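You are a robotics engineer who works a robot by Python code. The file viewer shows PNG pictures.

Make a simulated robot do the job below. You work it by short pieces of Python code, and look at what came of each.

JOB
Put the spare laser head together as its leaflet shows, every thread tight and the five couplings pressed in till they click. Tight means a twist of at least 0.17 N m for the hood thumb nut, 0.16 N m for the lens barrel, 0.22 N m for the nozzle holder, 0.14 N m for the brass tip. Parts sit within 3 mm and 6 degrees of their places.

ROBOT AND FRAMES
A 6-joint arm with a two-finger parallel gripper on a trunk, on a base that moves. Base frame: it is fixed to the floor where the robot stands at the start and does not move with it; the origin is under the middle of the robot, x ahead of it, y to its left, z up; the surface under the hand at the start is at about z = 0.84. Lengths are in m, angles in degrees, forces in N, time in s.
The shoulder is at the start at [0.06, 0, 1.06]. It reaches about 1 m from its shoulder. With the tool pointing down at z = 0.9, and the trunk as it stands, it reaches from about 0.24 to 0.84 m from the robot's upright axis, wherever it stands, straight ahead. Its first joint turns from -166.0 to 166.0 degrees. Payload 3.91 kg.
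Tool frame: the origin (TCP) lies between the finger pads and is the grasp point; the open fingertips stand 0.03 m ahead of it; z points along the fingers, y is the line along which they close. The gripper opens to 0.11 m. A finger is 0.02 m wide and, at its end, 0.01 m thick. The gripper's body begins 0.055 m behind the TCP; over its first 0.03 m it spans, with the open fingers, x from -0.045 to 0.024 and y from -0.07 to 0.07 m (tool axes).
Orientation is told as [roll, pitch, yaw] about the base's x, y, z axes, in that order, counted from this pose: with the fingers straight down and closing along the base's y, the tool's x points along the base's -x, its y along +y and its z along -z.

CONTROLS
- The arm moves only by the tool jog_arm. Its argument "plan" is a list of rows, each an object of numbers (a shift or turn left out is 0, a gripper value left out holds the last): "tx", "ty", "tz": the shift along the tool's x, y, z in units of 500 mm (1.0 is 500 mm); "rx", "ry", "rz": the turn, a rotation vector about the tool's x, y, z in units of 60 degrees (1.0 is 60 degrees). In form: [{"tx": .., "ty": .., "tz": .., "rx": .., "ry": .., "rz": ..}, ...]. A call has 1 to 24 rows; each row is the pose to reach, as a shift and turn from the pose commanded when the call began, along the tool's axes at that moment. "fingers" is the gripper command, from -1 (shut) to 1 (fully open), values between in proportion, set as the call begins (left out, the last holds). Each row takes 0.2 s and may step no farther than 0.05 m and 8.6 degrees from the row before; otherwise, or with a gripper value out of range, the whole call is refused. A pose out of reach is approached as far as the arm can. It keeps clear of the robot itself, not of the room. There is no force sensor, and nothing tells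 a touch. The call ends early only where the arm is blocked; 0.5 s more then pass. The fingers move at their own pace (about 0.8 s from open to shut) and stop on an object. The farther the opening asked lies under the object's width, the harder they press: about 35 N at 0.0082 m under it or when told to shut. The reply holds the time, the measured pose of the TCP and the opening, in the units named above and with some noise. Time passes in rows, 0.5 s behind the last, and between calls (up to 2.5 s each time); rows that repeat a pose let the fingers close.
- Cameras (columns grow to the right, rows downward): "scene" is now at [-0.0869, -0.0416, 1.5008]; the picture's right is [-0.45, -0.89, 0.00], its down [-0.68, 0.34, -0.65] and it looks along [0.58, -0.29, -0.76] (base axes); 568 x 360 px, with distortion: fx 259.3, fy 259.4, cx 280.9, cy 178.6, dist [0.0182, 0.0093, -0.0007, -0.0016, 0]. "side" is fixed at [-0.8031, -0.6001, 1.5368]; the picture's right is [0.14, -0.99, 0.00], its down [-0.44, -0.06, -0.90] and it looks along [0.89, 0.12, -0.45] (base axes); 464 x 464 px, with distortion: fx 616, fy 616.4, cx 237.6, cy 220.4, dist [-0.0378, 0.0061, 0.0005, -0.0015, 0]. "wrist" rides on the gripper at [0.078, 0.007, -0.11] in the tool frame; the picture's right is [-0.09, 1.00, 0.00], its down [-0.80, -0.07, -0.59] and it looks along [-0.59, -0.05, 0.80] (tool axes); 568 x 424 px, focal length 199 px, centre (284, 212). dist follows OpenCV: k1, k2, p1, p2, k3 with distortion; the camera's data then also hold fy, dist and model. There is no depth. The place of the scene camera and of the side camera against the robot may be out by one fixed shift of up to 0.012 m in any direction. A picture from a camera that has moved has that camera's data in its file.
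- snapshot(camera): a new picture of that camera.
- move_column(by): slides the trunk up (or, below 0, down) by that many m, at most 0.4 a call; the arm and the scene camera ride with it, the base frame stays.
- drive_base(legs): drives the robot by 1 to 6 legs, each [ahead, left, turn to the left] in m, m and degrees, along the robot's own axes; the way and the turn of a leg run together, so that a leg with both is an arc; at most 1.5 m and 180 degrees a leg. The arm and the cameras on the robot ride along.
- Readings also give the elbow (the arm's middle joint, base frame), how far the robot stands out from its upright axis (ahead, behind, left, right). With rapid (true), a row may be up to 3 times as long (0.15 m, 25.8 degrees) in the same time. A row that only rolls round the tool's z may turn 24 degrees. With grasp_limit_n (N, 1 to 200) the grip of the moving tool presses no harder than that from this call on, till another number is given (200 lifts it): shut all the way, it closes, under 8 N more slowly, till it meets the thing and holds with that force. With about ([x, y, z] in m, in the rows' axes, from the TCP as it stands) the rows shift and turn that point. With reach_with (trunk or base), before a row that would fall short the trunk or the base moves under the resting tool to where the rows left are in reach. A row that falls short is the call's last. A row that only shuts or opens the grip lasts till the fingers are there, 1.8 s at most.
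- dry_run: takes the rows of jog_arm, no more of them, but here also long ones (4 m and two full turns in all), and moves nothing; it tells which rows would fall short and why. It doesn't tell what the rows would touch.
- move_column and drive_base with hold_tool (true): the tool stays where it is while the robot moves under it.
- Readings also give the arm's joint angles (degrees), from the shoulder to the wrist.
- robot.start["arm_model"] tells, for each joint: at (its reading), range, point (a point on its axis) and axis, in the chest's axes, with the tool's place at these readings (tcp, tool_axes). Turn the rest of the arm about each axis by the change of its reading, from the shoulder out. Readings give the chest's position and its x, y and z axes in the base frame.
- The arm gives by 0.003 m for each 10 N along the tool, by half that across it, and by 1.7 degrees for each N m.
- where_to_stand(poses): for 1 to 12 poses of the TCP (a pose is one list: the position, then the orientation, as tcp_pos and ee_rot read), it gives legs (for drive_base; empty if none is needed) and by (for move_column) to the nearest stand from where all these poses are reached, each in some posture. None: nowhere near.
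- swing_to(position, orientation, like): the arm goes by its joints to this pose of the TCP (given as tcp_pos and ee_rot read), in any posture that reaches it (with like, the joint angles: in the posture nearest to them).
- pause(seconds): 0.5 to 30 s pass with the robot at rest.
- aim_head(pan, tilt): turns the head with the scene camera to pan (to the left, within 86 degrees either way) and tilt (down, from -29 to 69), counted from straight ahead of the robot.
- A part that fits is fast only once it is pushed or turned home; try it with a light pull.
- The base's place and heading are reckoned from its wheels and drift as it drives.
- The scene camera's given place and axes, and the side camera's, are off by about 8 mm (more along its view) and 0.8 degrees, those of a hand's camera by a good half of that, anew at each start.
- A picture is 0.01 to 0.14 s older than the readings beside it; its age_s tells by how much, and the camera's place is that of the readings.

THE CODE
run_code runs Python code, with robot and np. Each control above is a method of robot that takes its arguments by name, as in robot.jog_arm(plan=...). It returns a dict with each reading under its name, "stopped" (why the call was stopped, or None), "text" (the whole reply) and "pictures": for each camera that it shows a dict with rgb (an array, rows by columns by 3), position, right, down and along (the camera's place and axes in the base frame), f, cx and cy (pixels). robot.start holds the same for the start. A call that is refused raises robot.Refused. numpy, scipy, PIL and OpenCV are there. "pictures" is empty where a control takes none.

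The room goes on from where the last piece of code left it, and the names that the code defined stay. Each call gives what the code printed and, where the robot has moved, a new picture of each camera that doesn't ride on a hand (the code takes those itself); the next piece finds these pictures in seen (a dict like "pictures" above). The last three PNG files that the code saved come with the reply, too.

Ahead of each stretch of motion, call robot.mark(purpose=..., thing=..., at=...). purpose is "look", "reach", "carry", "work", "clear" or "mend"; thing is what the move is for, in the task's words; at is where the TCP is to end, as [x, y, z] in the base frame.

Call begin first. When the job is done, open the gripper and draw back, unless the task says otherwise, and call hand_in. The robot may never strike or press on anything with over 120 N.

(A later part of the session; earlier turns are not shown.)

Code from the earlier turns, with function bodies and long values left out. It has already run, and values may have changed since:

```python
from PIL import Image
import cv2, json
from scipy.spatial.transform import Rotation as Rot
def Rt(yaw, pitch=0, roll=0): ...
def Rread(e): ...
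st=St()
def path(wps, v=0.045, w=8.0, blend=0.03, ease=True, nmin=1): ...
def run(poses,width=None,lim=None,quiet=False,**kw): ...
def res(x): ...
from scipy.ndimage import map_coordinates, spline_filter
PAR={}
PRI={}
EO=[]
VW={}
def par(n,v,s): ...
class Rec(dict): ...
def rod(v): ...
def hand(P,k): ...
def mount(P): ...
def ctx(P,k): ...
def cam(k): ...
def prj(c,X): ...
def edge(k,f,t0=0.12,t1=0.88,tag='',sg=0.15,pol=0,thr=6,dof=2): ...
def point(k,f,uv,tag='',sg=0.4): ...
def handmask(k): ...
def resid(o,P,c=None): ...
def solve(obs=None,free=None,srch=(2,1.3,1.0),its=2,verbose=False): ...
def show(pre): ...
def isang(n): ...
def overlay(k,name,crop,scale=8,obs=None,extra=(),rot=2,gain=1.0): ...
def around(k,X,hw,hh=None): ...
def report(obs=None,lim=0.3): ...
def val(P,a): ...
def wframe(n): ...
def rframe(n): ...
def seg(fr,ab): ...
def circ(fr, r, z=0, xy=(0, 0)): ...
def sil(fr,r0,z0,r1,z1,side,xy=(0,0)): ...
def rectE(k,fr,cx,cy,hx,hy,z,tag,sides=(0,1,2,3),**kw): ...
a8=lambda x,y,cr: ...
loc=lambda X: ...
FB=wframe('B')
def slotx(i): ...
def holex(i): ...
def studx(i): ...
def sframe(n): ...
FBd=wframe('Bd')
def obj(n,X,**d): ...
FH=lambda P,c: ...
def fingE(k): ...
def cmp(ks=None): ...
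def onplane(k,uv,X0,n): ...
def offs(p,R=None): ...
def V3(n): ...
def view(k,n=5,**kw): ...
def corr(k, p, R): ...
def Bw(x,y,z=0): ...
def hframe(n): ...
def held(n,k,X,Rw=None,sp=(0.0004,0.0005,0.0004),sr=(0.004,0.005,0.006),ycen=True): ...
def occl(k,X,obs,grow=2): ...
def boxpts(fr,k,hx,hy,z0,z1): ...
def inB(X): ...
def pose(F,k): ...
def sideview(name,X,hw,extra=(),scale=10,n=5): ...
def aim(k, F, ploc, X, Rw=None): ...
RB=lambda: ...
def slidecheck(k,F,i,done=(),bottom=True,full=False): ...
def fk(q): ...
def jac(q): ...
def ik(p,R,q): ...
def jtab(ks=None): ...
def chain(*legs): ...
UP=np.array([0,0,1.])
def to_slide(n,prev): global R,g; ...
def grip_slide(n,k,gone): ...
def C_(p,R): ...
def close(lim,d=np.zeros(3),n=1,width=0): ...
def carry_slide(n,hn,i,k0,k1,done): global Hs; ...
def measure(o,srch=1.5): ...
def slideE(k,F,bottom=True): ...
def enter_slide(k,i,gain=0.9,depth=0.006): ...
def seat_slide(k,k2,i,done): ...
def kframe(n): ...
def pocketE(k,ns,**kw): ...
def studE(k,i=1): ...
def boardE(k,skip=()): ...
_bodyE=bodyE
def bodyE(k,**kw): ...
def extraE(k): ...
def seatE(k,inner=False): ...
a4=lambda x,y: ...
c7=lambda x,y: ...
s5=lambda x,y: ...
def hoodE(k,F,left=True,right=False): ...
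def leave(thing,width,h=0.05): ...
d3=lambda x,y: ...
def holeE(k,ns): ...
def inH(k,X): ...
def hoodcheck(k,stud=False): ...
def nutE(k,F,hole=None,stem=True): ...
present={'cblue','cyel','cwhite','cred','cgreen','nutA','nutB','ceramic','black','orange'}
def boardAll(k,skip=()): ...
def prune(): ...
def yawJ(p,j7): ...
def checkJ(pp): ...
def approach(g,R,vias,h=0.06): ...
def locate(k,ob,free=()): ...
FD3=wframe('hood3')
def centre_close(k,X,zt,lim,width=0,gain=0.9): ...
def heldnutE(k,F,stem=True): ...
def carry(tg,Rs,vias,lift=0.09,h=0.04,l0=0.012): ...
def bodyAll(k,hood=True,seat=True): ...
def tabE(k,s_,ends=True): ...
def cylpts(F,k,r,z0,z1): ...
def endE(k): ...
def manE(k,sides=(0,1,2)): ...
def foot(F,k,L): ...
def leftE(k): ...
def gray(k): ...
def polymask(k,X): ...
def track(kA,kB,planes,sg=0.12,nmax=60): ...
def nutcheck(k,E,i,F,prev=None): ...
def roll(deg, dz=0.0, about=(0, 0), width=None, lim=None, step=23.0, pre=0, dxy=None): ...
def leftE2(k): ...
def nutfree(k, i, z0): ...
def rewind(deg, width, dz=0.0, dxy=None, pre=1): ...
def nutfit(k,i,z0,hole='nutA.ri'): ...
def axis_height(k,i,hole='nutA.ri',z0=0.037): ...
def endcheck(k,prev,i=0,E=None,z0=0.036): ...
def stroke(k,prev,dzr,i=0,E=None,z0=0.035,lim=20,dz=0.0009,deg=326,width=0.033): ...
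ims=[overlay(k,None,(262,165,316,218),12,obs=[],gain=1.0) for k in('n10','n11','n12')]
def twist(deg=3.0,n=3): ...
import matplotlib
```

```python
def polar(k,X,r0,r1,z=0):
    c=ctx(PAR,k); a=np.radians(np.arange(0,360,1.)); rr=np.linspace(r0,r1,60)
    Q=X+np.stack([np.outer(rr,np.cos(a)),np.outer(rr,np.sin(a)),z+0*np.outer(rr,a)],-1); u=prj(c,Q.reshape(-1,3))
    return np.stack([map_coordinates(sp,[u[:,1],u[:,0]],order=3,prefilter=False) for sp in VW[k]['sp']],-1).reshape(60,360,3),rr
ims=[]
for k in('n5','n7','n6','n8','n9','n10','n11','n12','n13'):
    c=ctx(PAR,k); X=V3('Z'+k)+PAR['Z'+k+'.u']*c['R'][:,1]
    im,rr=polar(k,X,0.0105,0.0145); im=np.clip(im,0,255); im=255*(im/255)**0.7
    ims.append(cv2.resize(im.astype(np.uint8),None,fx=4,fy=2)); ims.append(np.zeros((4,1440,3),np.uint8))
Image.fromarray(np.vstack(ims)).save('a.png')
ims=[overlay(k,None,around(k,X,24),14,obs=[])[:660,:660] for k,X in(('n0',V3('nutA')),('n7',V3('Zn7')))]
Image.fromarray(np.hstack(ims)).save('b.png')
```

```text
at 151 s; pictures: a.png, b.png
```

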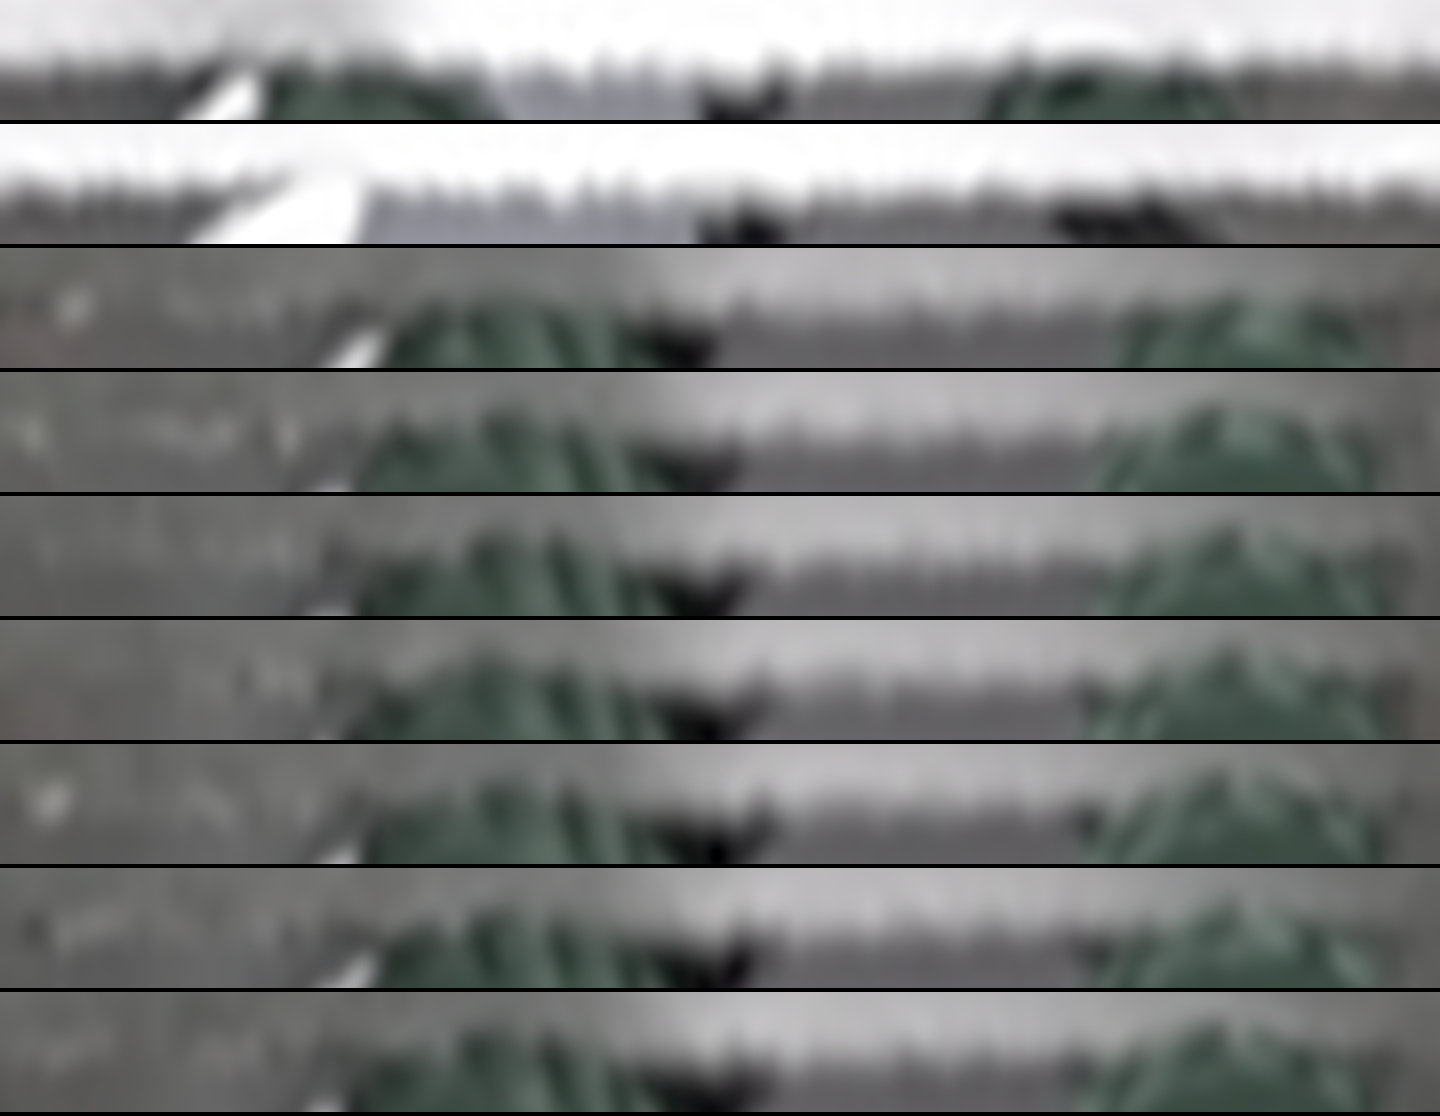

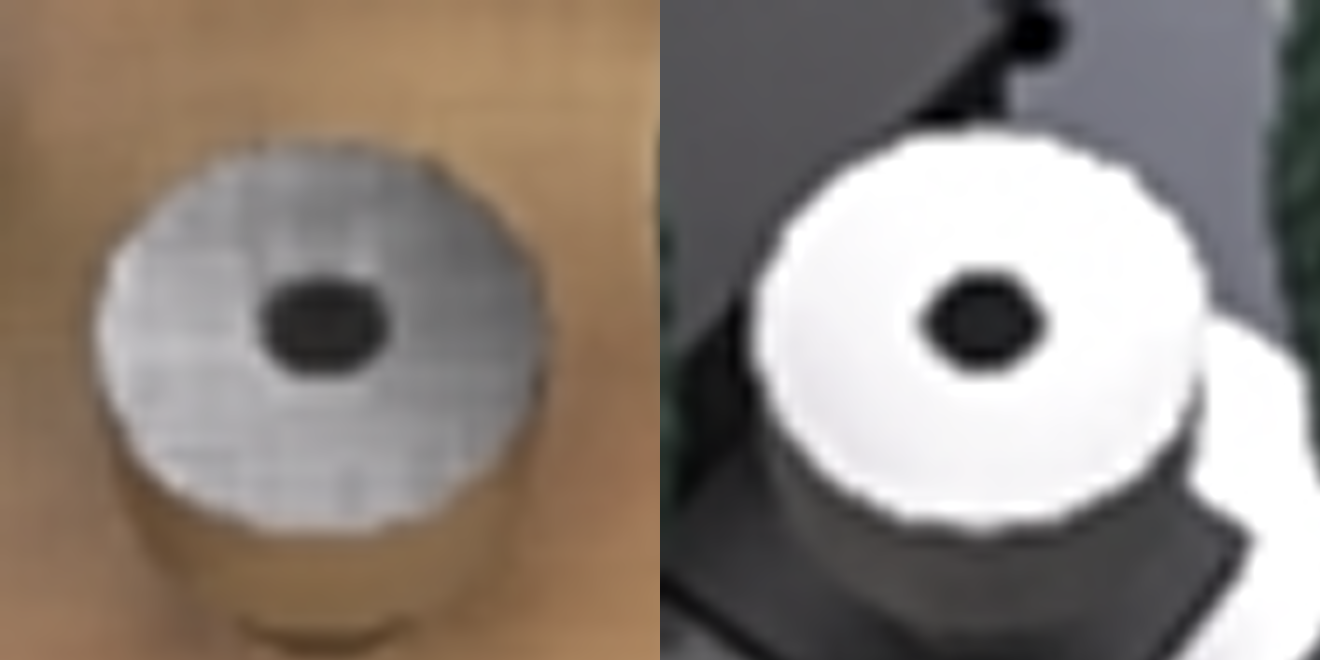

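```python
robot.mark(purpose='work',thing='hood thumb nut',at=(st.p+0.006*UP).tolist())
r=run([(st.p+0.003*UP,st.R),(st.p+0.0065*UP,st.R)])
z=endcheck('n14','n13',z0=0.034)
```

```text
t 151.4 cmd [0.5477 0.0013 0.9821] err mm [-1.6 -0.9 -4.9] rot [-0.11  0.16  0.13] w 0.0223 J7 166.0 stop None
n14 true-cmd [-1.7 -0.3 -5.2] [-0.12  0.11  0.08] read-cmd [-1.6 -0.9 -4.9] cam-cmd [-1.6  0.2 -5.7]
n14 nut top above body if on axis 34.14 side 0.03 in hand [-0.4493  0.0841 21.8283]
at 151 s; pictures: scene, side, a.png
```

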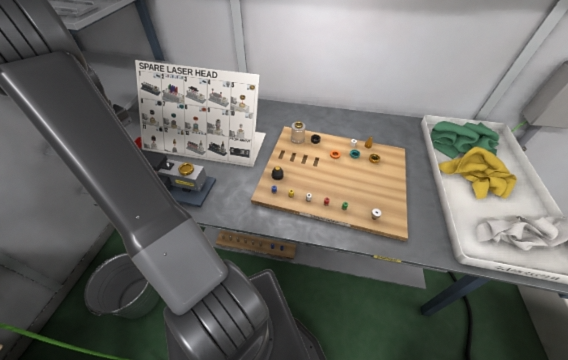

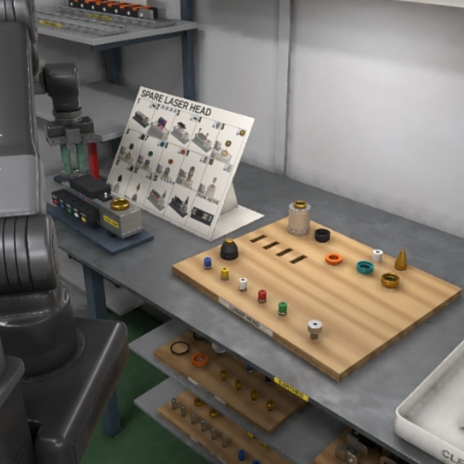

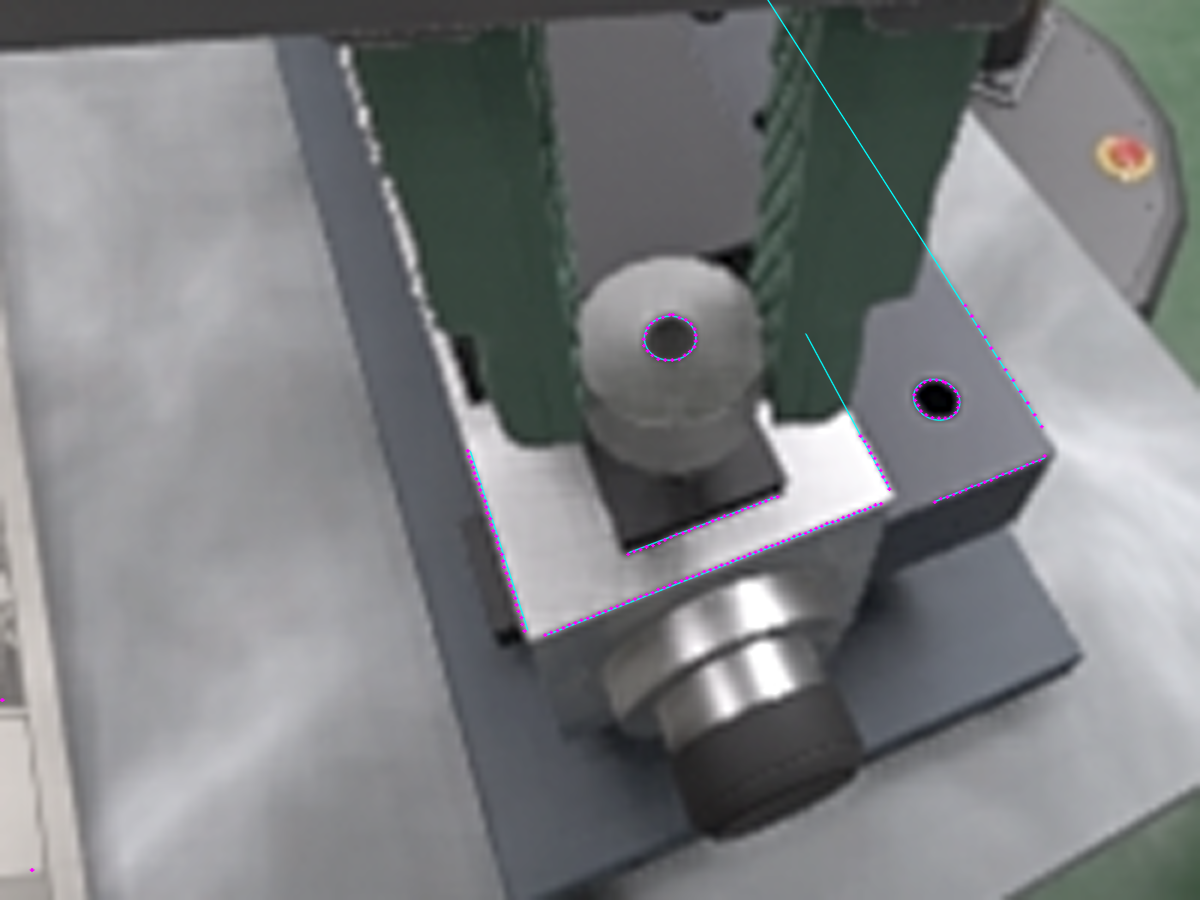

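```python
twist(4.5,2)
z=endcheck('n15','n14',z0=0.034)
for k in('n13','n14','n15'): print(k,hand(PAR,k)[0]*1e3,np.round(prj(ctx(PAR,k),(V3('Z'+k)+PAR['Z'+k+'.u']*ctx(PAR,k)['R'][:,1])[None])[0],2))
```

```text
t 152.1 twist lag [0.29 0.29 0.63] err [-2.3 -0.4 -2.6] w 0.0228 J7 169.7 None
n15 true-cmd [-1.5 -0.3 -2.7] [0.16 0.2  0.68] read-cmd [-2.3 -0.4 -2.6] cam-cmd [-2.5  1.1 -4.8]
n15 nut top above body if on axis 34.06 side 0.02 in hand [-0.6036  0.1225 24.4245]
n13 [545.9893   1.0173 976.8527] [287.75 193.13]
n14 [545.9717   1.0351 976.8649] [287.81 193.17]
n15 [546.1503   1.0106 979.3822] [287.84 191.6 ]
at 152 s; pictures: scene, side, a.png
```

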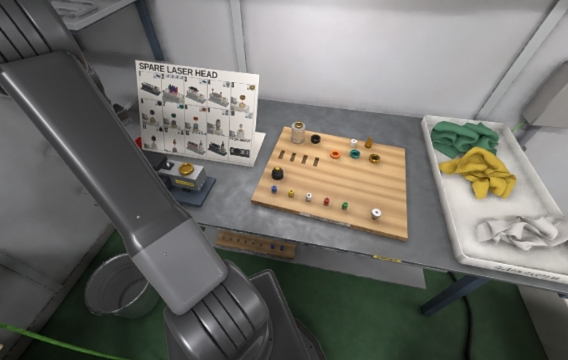

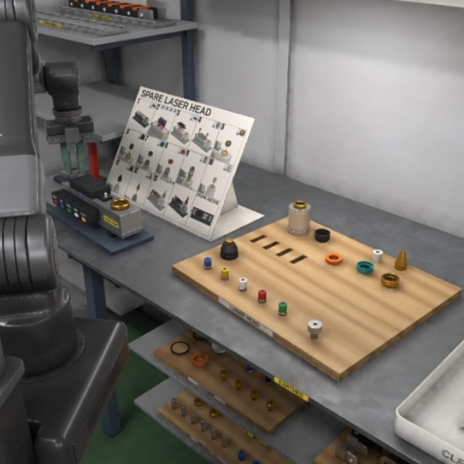

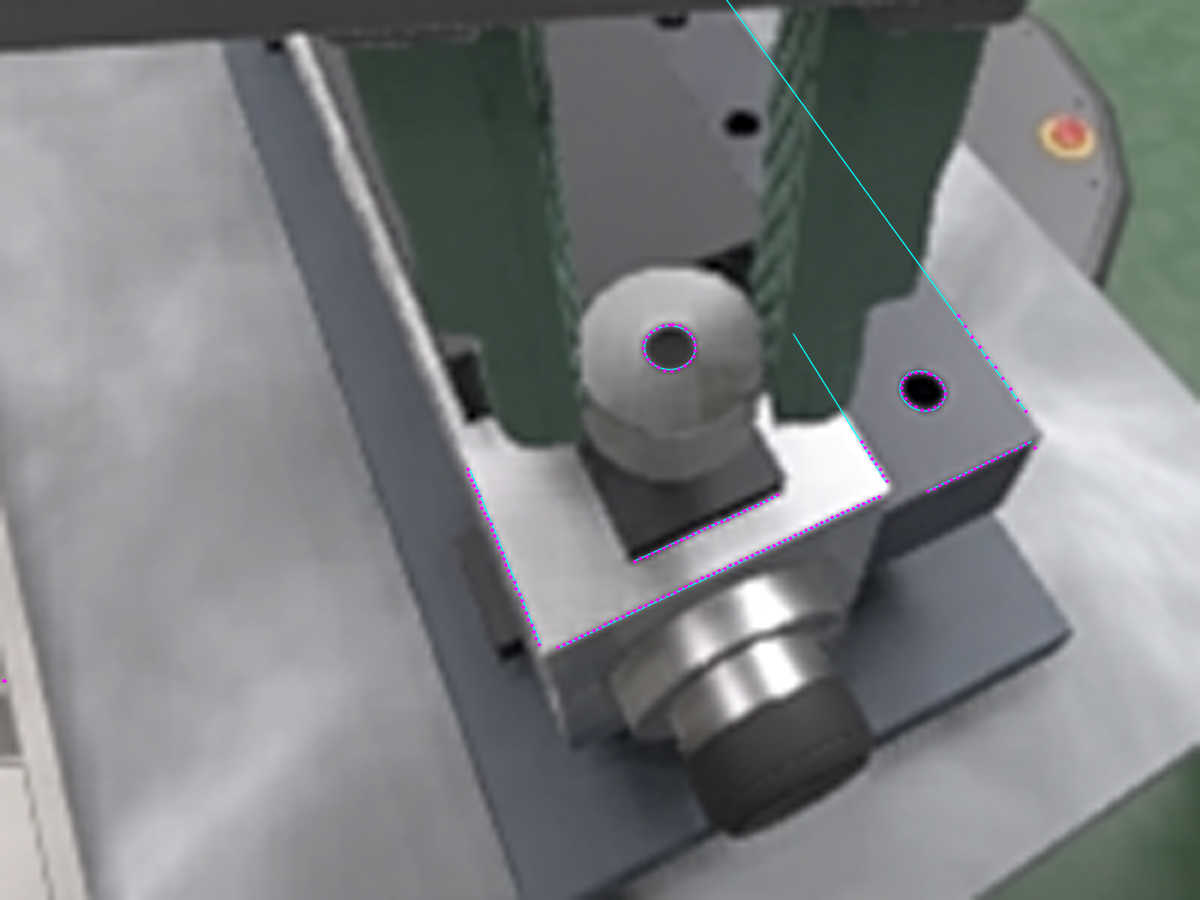

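```python
def jpath(P,J7,v=0.045,blend=0.04,w=21):
    # waypoints with the wrist angle wanted at each; the yaw follows from it
    return path([(np.array(p,float),Rt(yawJ(p,j))) for p,j in zip(P,J7)],v=v,w=w,blend=blend)
robot.mark(purpose='clear',thing='hood thumb nut',at=(st.p+0.04*UP).tolist())
p0=st.p.copy(); run([(p0-0.002*UP,st.R),(p0-0.002*UP,st.R),(p0+0.005*UP,st.R),(p0+0.02*UP,st.R),(p0+0.04*UP,st.R)],width=0.040)
g=V3('nutB')+0.0212*UP; R=Rt(yawJ(g,-160))
robot.mark(purpose='reach',thing='hood thumb nut',at=g.tolist())
P=[[0.42,-0.16,1.03],[0.29,-0.36,1.02],[0.17,-0.53,0.99],C_(g+0.06*UP,R)[0],C_(g+0.016*UP,R)[0]]
pp=checkJ(chain(lambda:jpath(P,[90,-10,-105,-160,-160]),lambda:path([C_(g,R)],v=0.008,ease=False)))
try: run(pp)
except robot.Refused as e: print('refused',e)
else:
    view('m0'); ob=boardAll('m0')+nutE('m0',rframe('nutB')); locate('m0',ob,('nutB',))
    print(inH('m0',V3('nutB'))*1e3); show('nutB'); overlay('m0','a.png',(0,0,568,270),3);
```

```text
t 153.6 cmd [0.5477 0.0013 1.0221] err mm [-0.3  0.7  0.5] rot [0.11 0.41 0.03] w 0.0397 J7 170.2 stop None
rows 22 J7 -160.0 161.0 J3 min 64.0
refused row 2 steps farther than a row can; nothing moved
at 154 s; pictures: scene, side
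```

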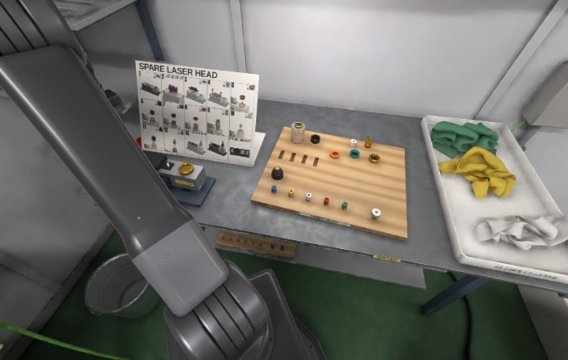

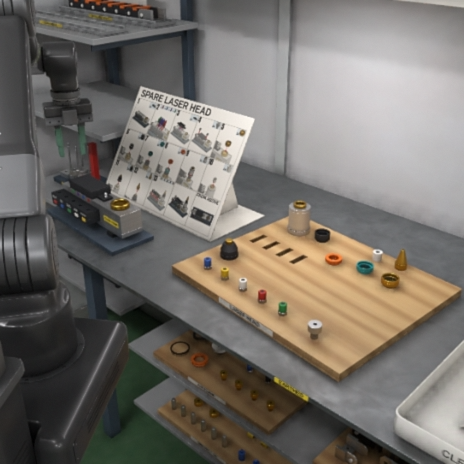

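```python
run(pp,rapid=True)
view('m0'); ob=boardAll('m0')+nutE('m0',rframe('nutB')); locate('m0',ob,('nutB',))
print(inH('m0',V3('nutB'))*1e3); show('nutB'); overlay('m0','a.png',(0,0,568,270),3);
```

```text
t 159.1 cmd [ 0.0787 -0.6141  0.909 ] err mm [ 0.7 -0.7  0.1] rot [0.1  0.01 0.06] w 0.0397 J7 -159.9 stop None
m0 true-cmd [-0.6 -0.3  0.2] [0.05 0.03 0.05] read-cmd [ 0.7 -0.7  0.1] cam-cmd [-1.4 -0.7  1. ]
[ 0.5404  0.4955 20.5605]
nutB.x=77.64(0.38) nutB.y=-614.94(0.44) nutB.z=888.63(0.66) nutB.ri=3.33(0.08)
at 159 s; pictures: scene, side, a.png
```

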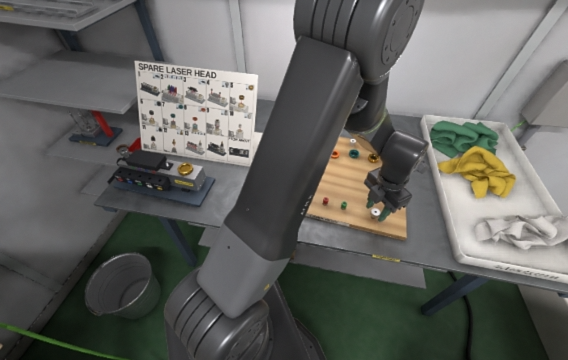

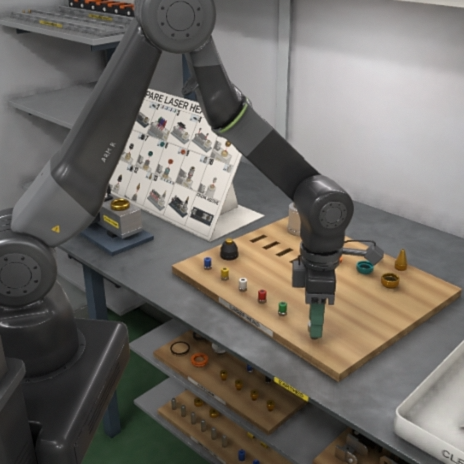

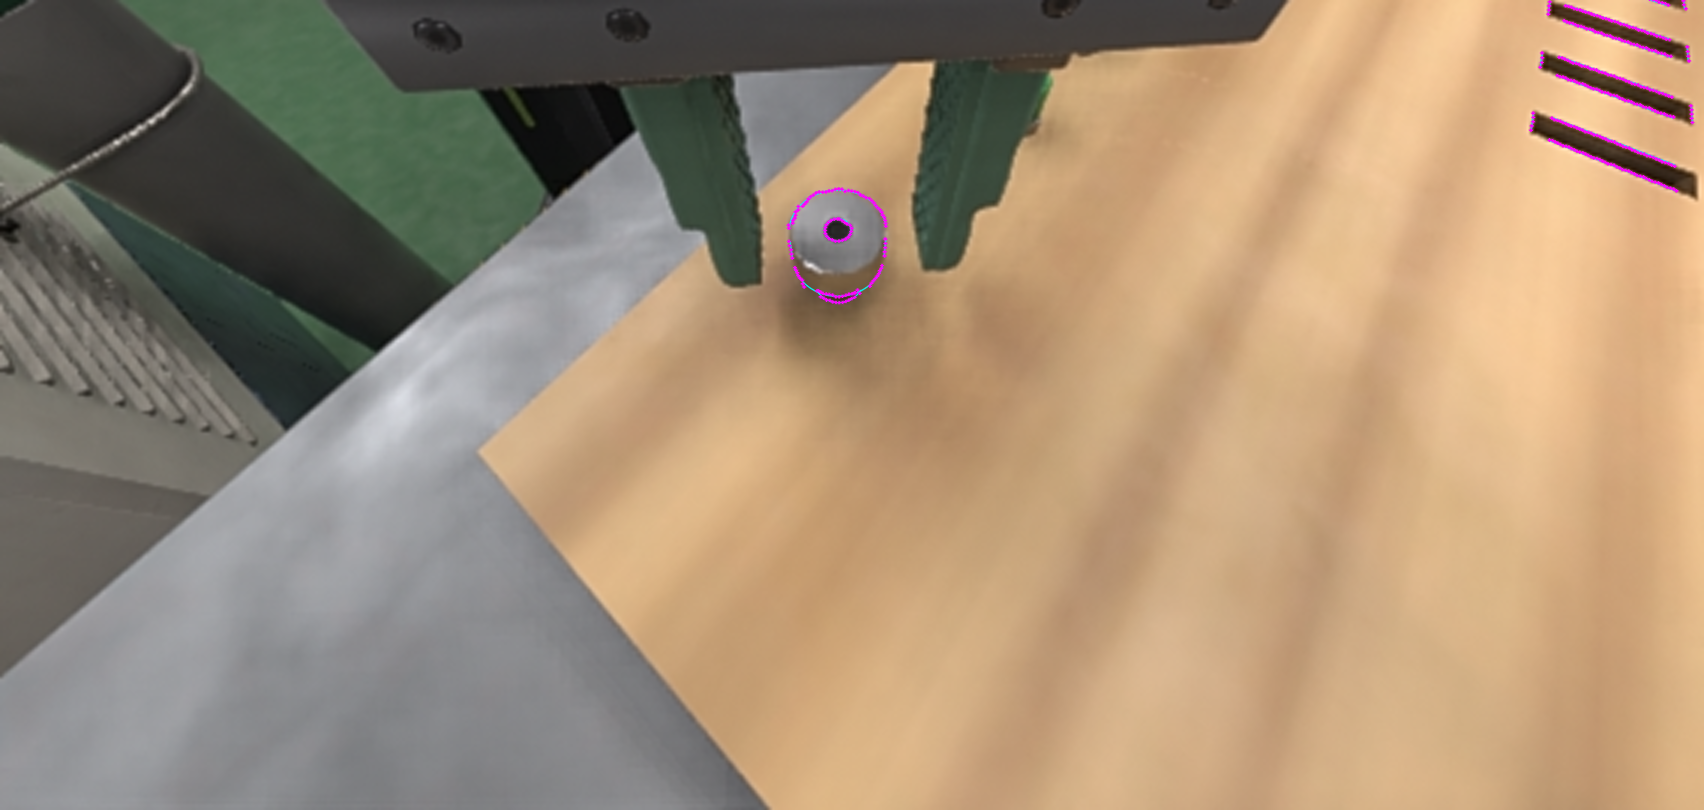

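```python
PRI['nutB.z']=(PAR['nutA.z'],0.0002)
ob=[o for o in EO if o['k']=='m0']+[edge('m0',seg(FBd,lambda P:[[-0.30,0,0],[-.45,0,0]]),0,1,'boardF')]
solve(ob+[o for o in EO if o['tag'].startswith(('nutB','n_')) and o['k'] in('d0','side')],lambda n:n.startswith(('m0.','nutB.')),srch=(2,1)); print(inH('m0',V3('nutB'))*1e3)
r=centre_close('m0',V3('nutB'),0.0210,20)
view('m1'); present.discard('nutB'); ob=boardAll('m1')+[edge('m1',seg(FBd,lambda P:[[-0.30,0,0],[-.45,0,0]]),0,1,'boardF')]
BOARD=(np.array([FBd(PAR,None)[0]+FBd(PAR,None)[1]@np.array(a) for a in([0.02,0.02,0],[-.48,0.02,0],[-.48,-.39,0],[0.02,-.39,0])]),UP)
locate('m1',ob); VW['m1']['contact']=True
Hm=held('Hm','m1',V3('nutB'),sp=(0.0006,0.0003,0.0004))
ho=heldnutE('m1',Hm); solve(ho,lambda n:n.startswith('Hm.'),srch=(2,1)); show('Hm')
X=Bw(studx(1),0,PAR['B.sh']+0.004); Rs=Rt(yawJ(X+0.05*UP,-166)); q=V3('Hm')+[0,0,0.029]
tg=X-Rs@q
robot.mark(purpose='carry',thing='hood thumb nut',at=(tg-0.010*UP).tolist())
v1=np.array([0.27,-0.40,1.02]); v2=np.array([0.38,-0.23,1.035])
run(checkJ(carry(tg,Rs,[(v1,Rt(yawJ(v1,-160))),(v2,Rt(yawJ(v2,-162)))],lift=0.07)))
view('m2'); ob=bodyAll('m2')+manE('m2'); overlay('m2','a.png',(150,80,430,260),5,gain=1.3);
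```

```text
[ 0.2053  0.4586 21.1595]
t 160.7 cmd [ 0.0783 -0.6143  0.9088] err mm [-1.7 -0.8  0.6] rot [ 0.2   0.01 -0.04] w 0.0229 J7 -160.1 stop None
m1 true-cmd [-1.  -0.1  0.2] [ 0.18 -0.    0.06] read-cmd [-1.7 -0.8  0.6] cam-cmd [-0.9 -0.   0.3]
Hm.x=0.37(0.19) Hm.y=0.16(0.06) Hm.z=21.13(0.32) Hm.rx=-0.01(0.21) Hm.ry=0.14(0.24) Hm.rz=0.00(0.34)
rows 20 J7 -166.0 -160.0 J3 min 82.0
t 165.7 cmd [ 0.4587 -0.1076  0.9902] err mm [-0.6 -1.4  0.4] rot [-0.1  -0.1   0.03] w 0.0229 J7 -166.2 stop None
at 166 s; pictures: scene, side, a.png
```

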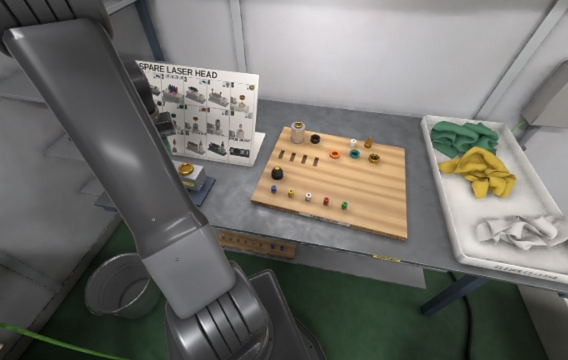

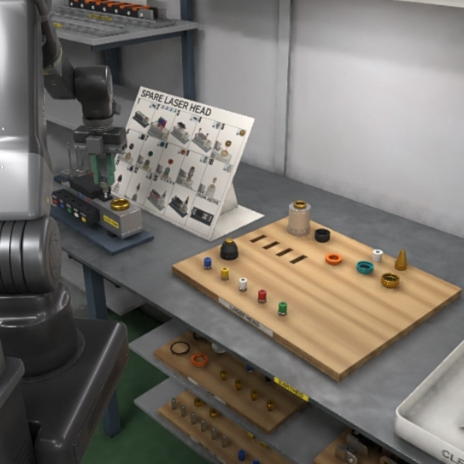

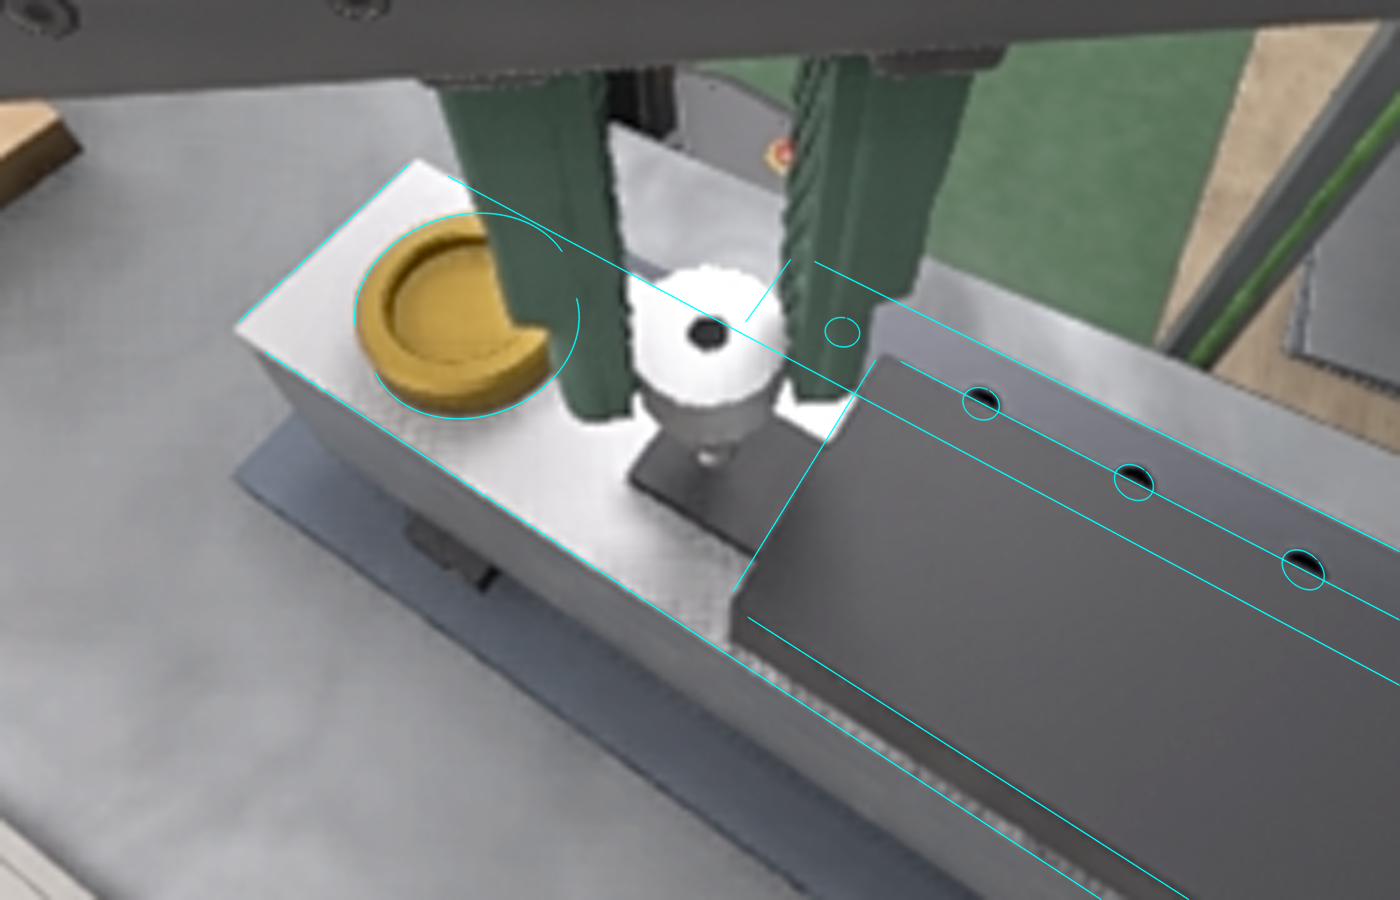

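```python
EO[:]=[o for o in EO if o['k']!='m2']
def nutAocc(k,ob): occl(k,[Bw(studx(0)(PAR)+.013*np.cos(a),.013*np.sin(a),z) for a in np.arange(0,6.3,.4) for z in(.005,.035)],ob)
def rightE(k):
    ob=_bodyE(k,slots=(),sides=(1,2,3))+manE(k,(1,))
    occl(k,boxpts(FD3,k,.051,.027,.0155,-.005),ob,1)
    o2=seatE(k); o2[1]['sg']=0.5
    o3=rectE(k,FD3,0,0,'D.hx','D.hy','D.h','hd',sg=0.3,t0=0.04,t1=0.96)
    ob+=o2+o3; nutAocc(k,ob); return ob
k='m2'; ob=rightE(k); occl(k,cylpts(Hm,k,.0125,0,-.013),ob); locate(k,ob)
ho=heldnutE(k,Hm,stem=False); solve(ho,lambda n:n.startswith('Hm.'),srch=(1.5,1)); show('Hm')
f_,tl=foot(Hm,k,0.029); print((f_-[studx(1)(PAR),0,PAR['B.sh']])*1e3,tl)
overlay(k,'a.png',(150,80,430,260),5,gain=1.3,extra=[circ(FB,'B.sr',0.005,(studx(1),0))]);
```

```text
m2 true-cmd [-0.8 -1.3  0.5] [ 0.01 -0.04  0.08] read-cmd [-0.6 -1.4  0.4] cam-cmd [-0.8 -0.6  1.1]
Hm.x=0.17(0.20) Hm.y=0.13(0.06) Hm.z=21.26(0.33) Hm.rx=0.01(0.22) Hm.ry=0.18(0.27) Hm.rz=-0.00(0.34)
[-0.982  -0.2967  3.9833] [-0.15  0.17]
at 166 s; pictures: a.png
```

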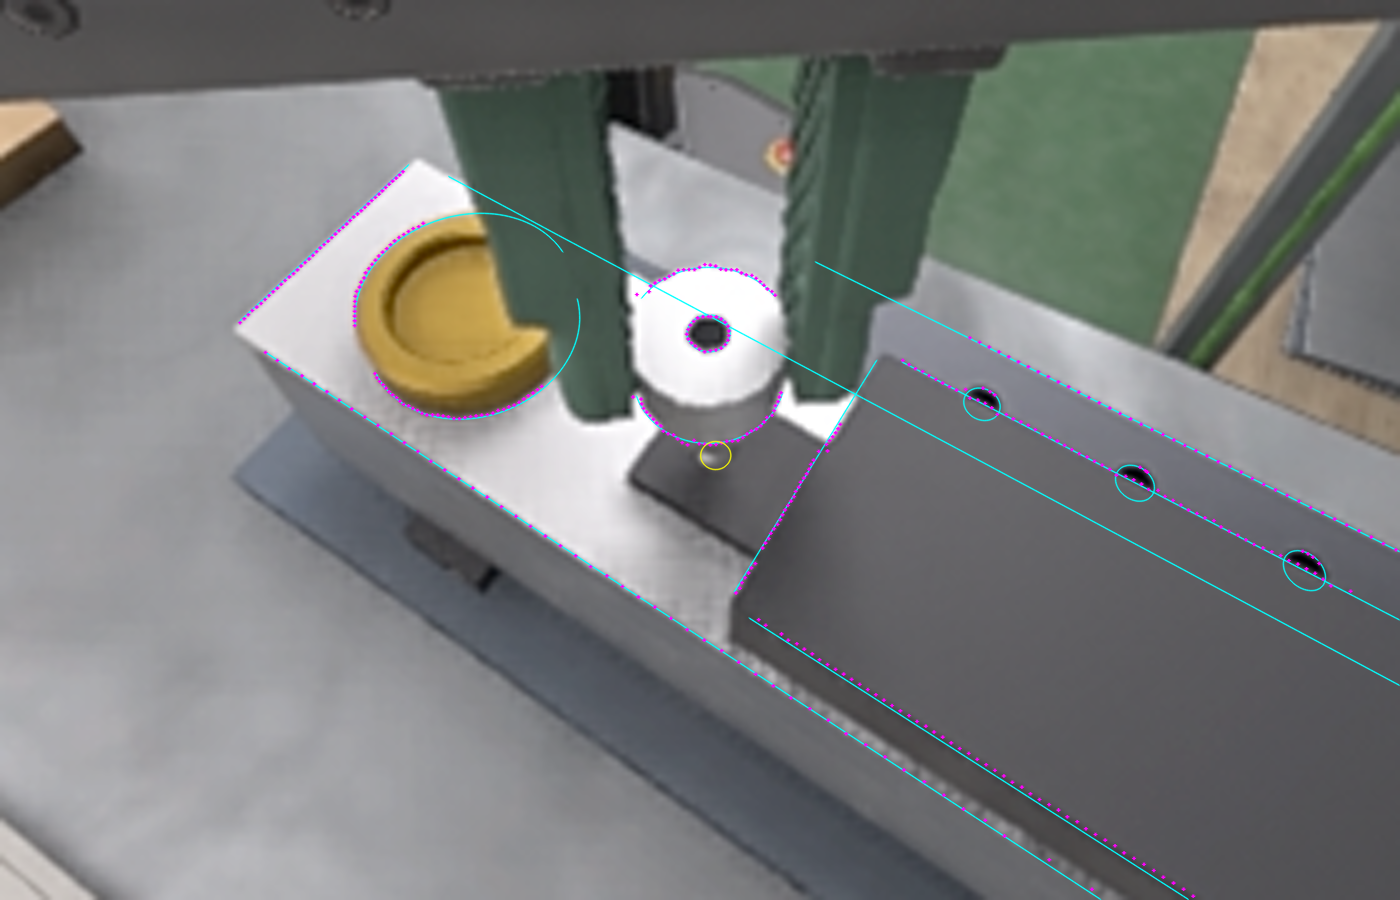

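```python
e=f_-[studx(1)(PAR),0,PAR['B.sh']]
a=st.p-RB()@np.array([0.9*e[0],0.9*e[1],0])
r=run([(a-UP*z,st.R) for z in(0.001,0.0025,0.004,0.006,0.008,0.010,0.012)])
z=endcheck('m3','m2',1,rightE,0.038)
```

```text
t 167.3 cmd [ 0.4591 -0.1068  0.9782] err mm [-0.9 -2.4  3.3] rot [-0.21 -0.19  0.03] w 0.0229 J7 -166.0 stop None
m3 true-cmd [-0.7 -1.4  3.6] [-0.08 -0.21  0.08] read-cmd [-0.9 -2.4  3.3] cam-cmd [-1.6  0.2  3.3]
m3 nut top above body if on axis 39.18 side 0.24 in hand [ 0.1673 -0.0911 21.6712]
at 167 s; pictures: scene, side, a.png
```

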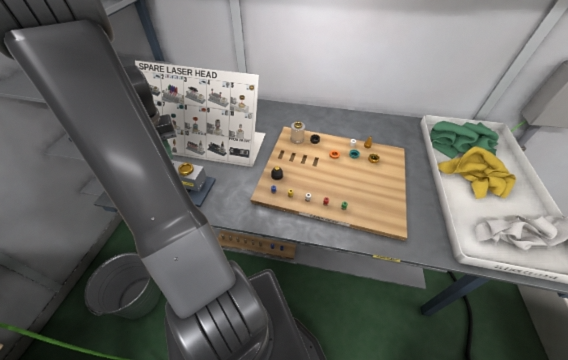

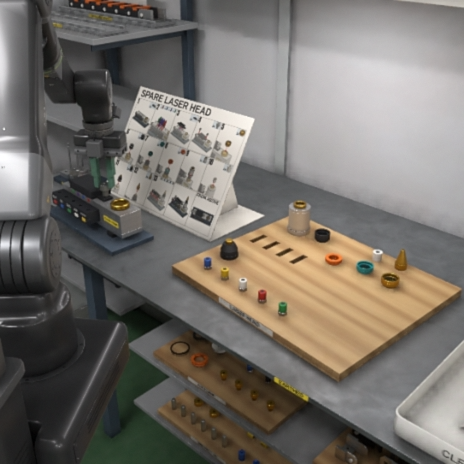

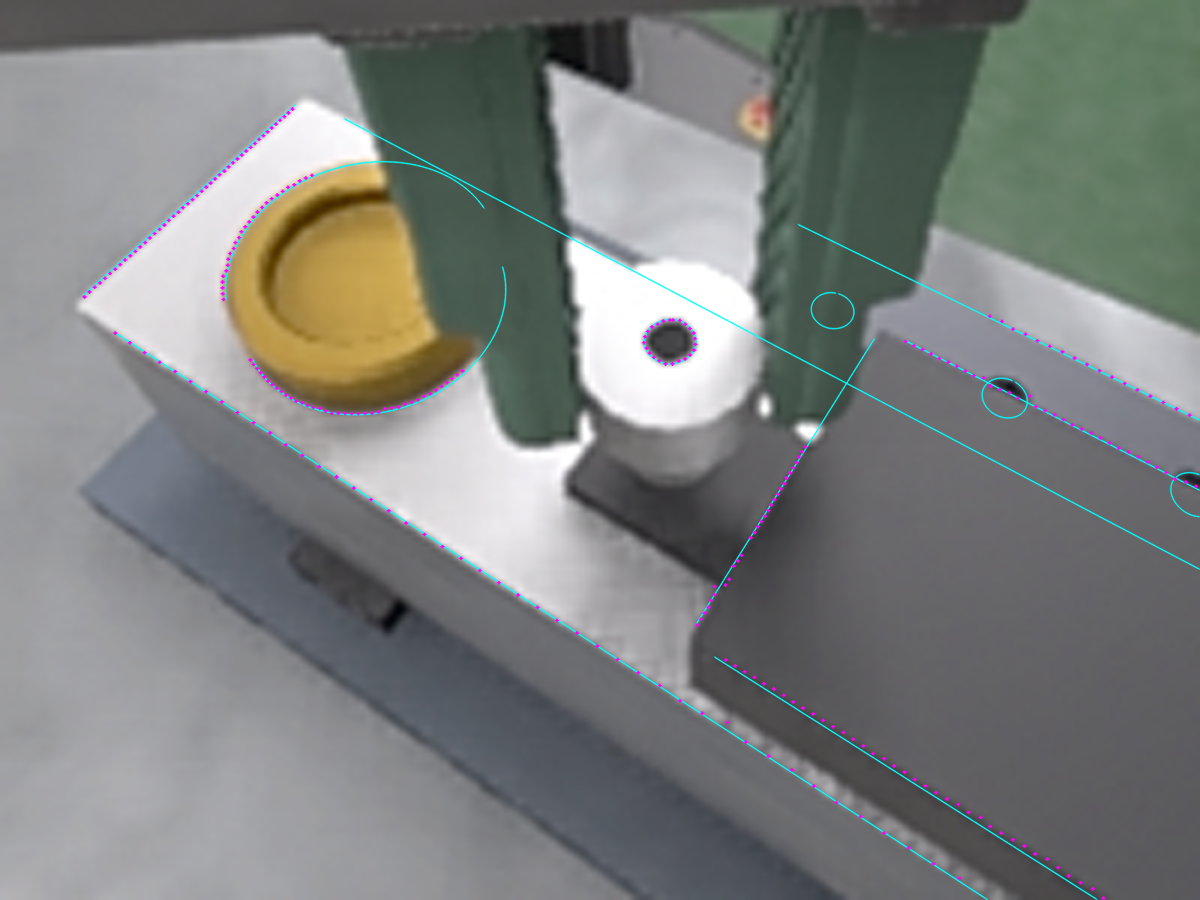

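```python
robot.mark(purpose='work',thing='hood thumb nut',at=(st.p-0.002*UP).tolist())
roll(332)
zs=[endcheck('m4',None,1,rightE,0.038)]
assert zs[0]<0.0388
zs.append(stroke('m5','m4',-0.0015,1,rightE,zs[-1]-0.0009,deg=332))
assert zs[-1]<zs[-2]-0.0005
zs.append(stroke('m6','m5',0,1,rightE,zs[-1]-0.0009,deg=332))
print(zs)
```

```text
t 170.7 roll 332 cmd [ 0.4591 -0.1068  0.9782] err mm [-0.7 -0.3  2.7] rot [-0.09 -0.04  0.13] w 0.0229 J7 165.9 stop None
m4 true-cmd [-0.9 -1.4  2.2] [-0.02 -0.1   0.22] read-cmd [-0.7 -0.3  2.7] cam-cmd [-0.4  0.6  2.1]
m4 nut top above body if on axis 38.16 side 0.08 in hand [ 0.3458  0.064  21.3297]
t 174.3 rewind cmd [ 0.4591 -0.1068  0.9797] err mm [-1.7 -0.   1.3] w 0.0326 J7 -166.0 stop None
t 179.0 roll 332 cmd [ 0.4591 -0.1068  0.9788] err mm [-2.2 -1.8  0.6] rot [-0.49  0.54 -0.37] w 0.0223 J7 166.6 stop None
m5 true-cmd [-2.8 -2.4  1. ] [-0.33  0.5  -0.19] read-cmd [-2.2 -1.8  0.6] cam-cmd [-2.8 -1.3  1.8]
m5 nut top above body if on axis 37.16 side 0.26 in hand [ 2.7295  0.0256 21.6635]
t 183.0 rewind cmd [ 0.4591 -0.1068  0.9788] err mm [-2.4 -0.5  1. ] w 0.0325 J7 -166.2 stop None
t 187.7 roll 332 cmd [ 0.4591 -0.1068  0.9779] err mm [ 1.6 -0.7  1.4] rot [-0.04  0.09 -0.47] w 0.0224 J7 166.3 stop None
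m6 true-cmd [-0.2 -1.2  0.9] [ 0.06  0.15 -0.11] read-cmd [ 1.6 -0.7  1.4] cam-cmd [ 0.4 -0.5  0.9]
m6 nut top above body if on axis 36.51 side 0.14 in hand [-0.2979  0.0397 21.3386]
[np.float64(0.03816173113501664), np.float64(0.03716269471742628), np.float64(0.03650526525627418)]
at 188 s; pictures: scene, side, a.png
```

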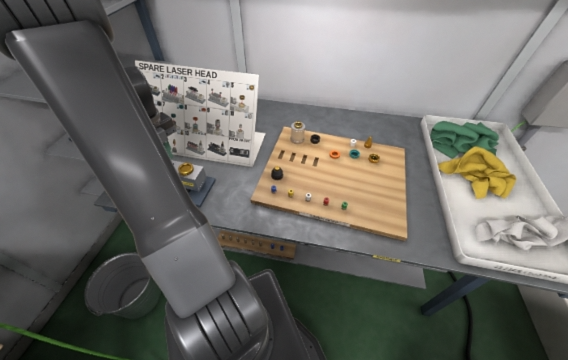

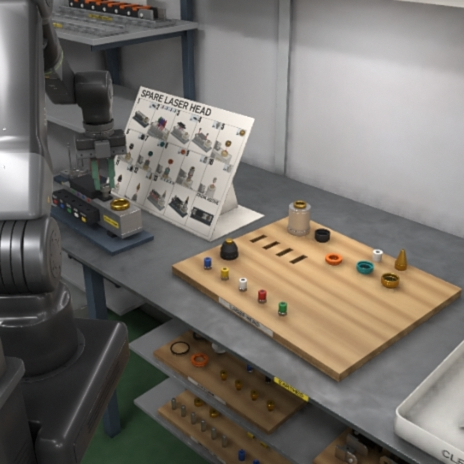

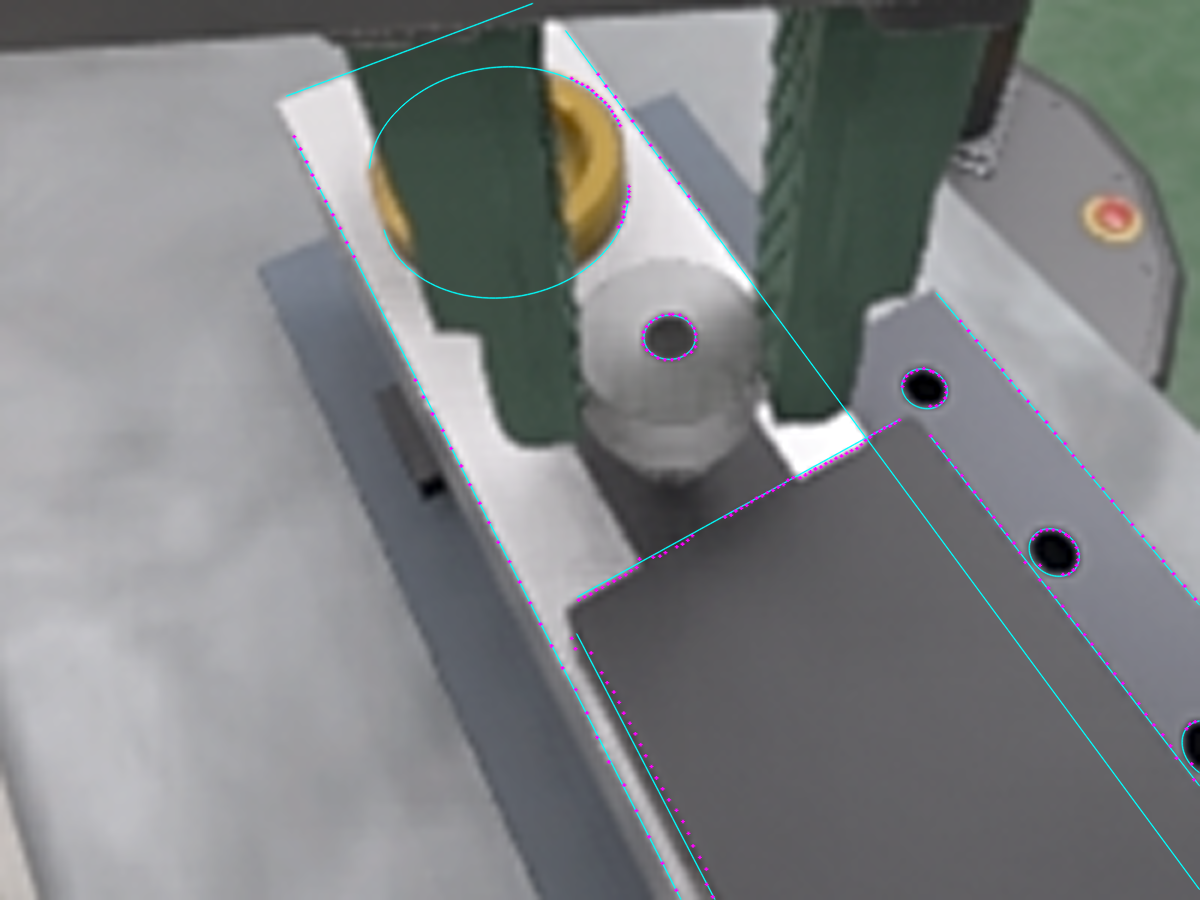

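```python
zs.append(stroke('m7','m6',0,1,rightE,zs[-1]-0.0009,deg=332))
zs.append(stroke('m8','m7',0,1,rightE,zs[-1]-0.0009,deg=332))
zs.append(stroke('m9','m8',0,1,rightE,zs[-1]-0.0006,deg=332,lim=35,dz=0.0005))
print(np.array(zs)*1e3)
```

```text
t 191.6 rewind cmd [ 0.4591 -0.1068  0.9779] err mm [ 0.6 -1.8  1.2] w 0.0328 J7 -166.2 stop None
t 196.3 roll 332 cmd [ 0.4591 -0.1068  0.977 ] err mm [-1.7 -2.7  0.4] rot [-0.31  0.4   0.03] w 0.0226 J7 166.2 stop None
m7 true-cmd [-2.9 -2.5  0.9] [-0.27  0.29  0.07] read-cmd [-1.7 -2.7  0.4] cam-cmd [-2.6 -0.8  0.8]
m7 nut top above body if on axis 35.59 side 0.27 in hand [ 2.8446 -0.0016 21.3562]
t 200.2 rewind cmd [ 0.4591 -0.1068  0.977 ] err mm [-0.7 -0.3  1.7] w 0.0329 J7 -166.1 stop None
t 205.2 roll 332 cmd [ 0.4591 -0.1068  0.9761] err mm [ 0.  -0.2  1.5] rot [-0.13  0.05 -0.17] w 0.0237 J7 166.4 stop None
m8 true-cmd [ 0.1 -1.   1.3] [-0.15  0.04 -0.2 ] read-cmd [ 0.  -0.2  1.5] cam-cmd [-0.2 -1.7  1.4]
m8 nut top above body if on axis 35.09 side 0.13 in hand [-0.608   0.021  21.3458]
t 209.3 rewind cmd [ 0.4591 -0.1068  0.9761] err mm [-0.3 -0.6  0.8] w 0.0328 J7 -166.5 stop None
t 213.6 roll 332 cmd [ 0.4591 -0.1068  0.9756] err mm [-0.9 -1.8 -0.6] rot [ 0.04 -0.31 -0.07] w 0.024 J7 166.2 stop None
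m9 true-cmd [-1.4 -1.7 -0.2] [-0.03 -0.22 -0.03] read-cmd [-0.9 -1.8 -0.6] cam-cmd [-1.  -0.5  0.3]
m9 nut top above body if on axis 35.22 side 0.17 in hand [ 0.9555  0.0008 19.229 ]
[38.1617 37.1627 36.5053 35.5922 35.0857 35.2181]
at 214 s; pictures: scene, side, a.png
```

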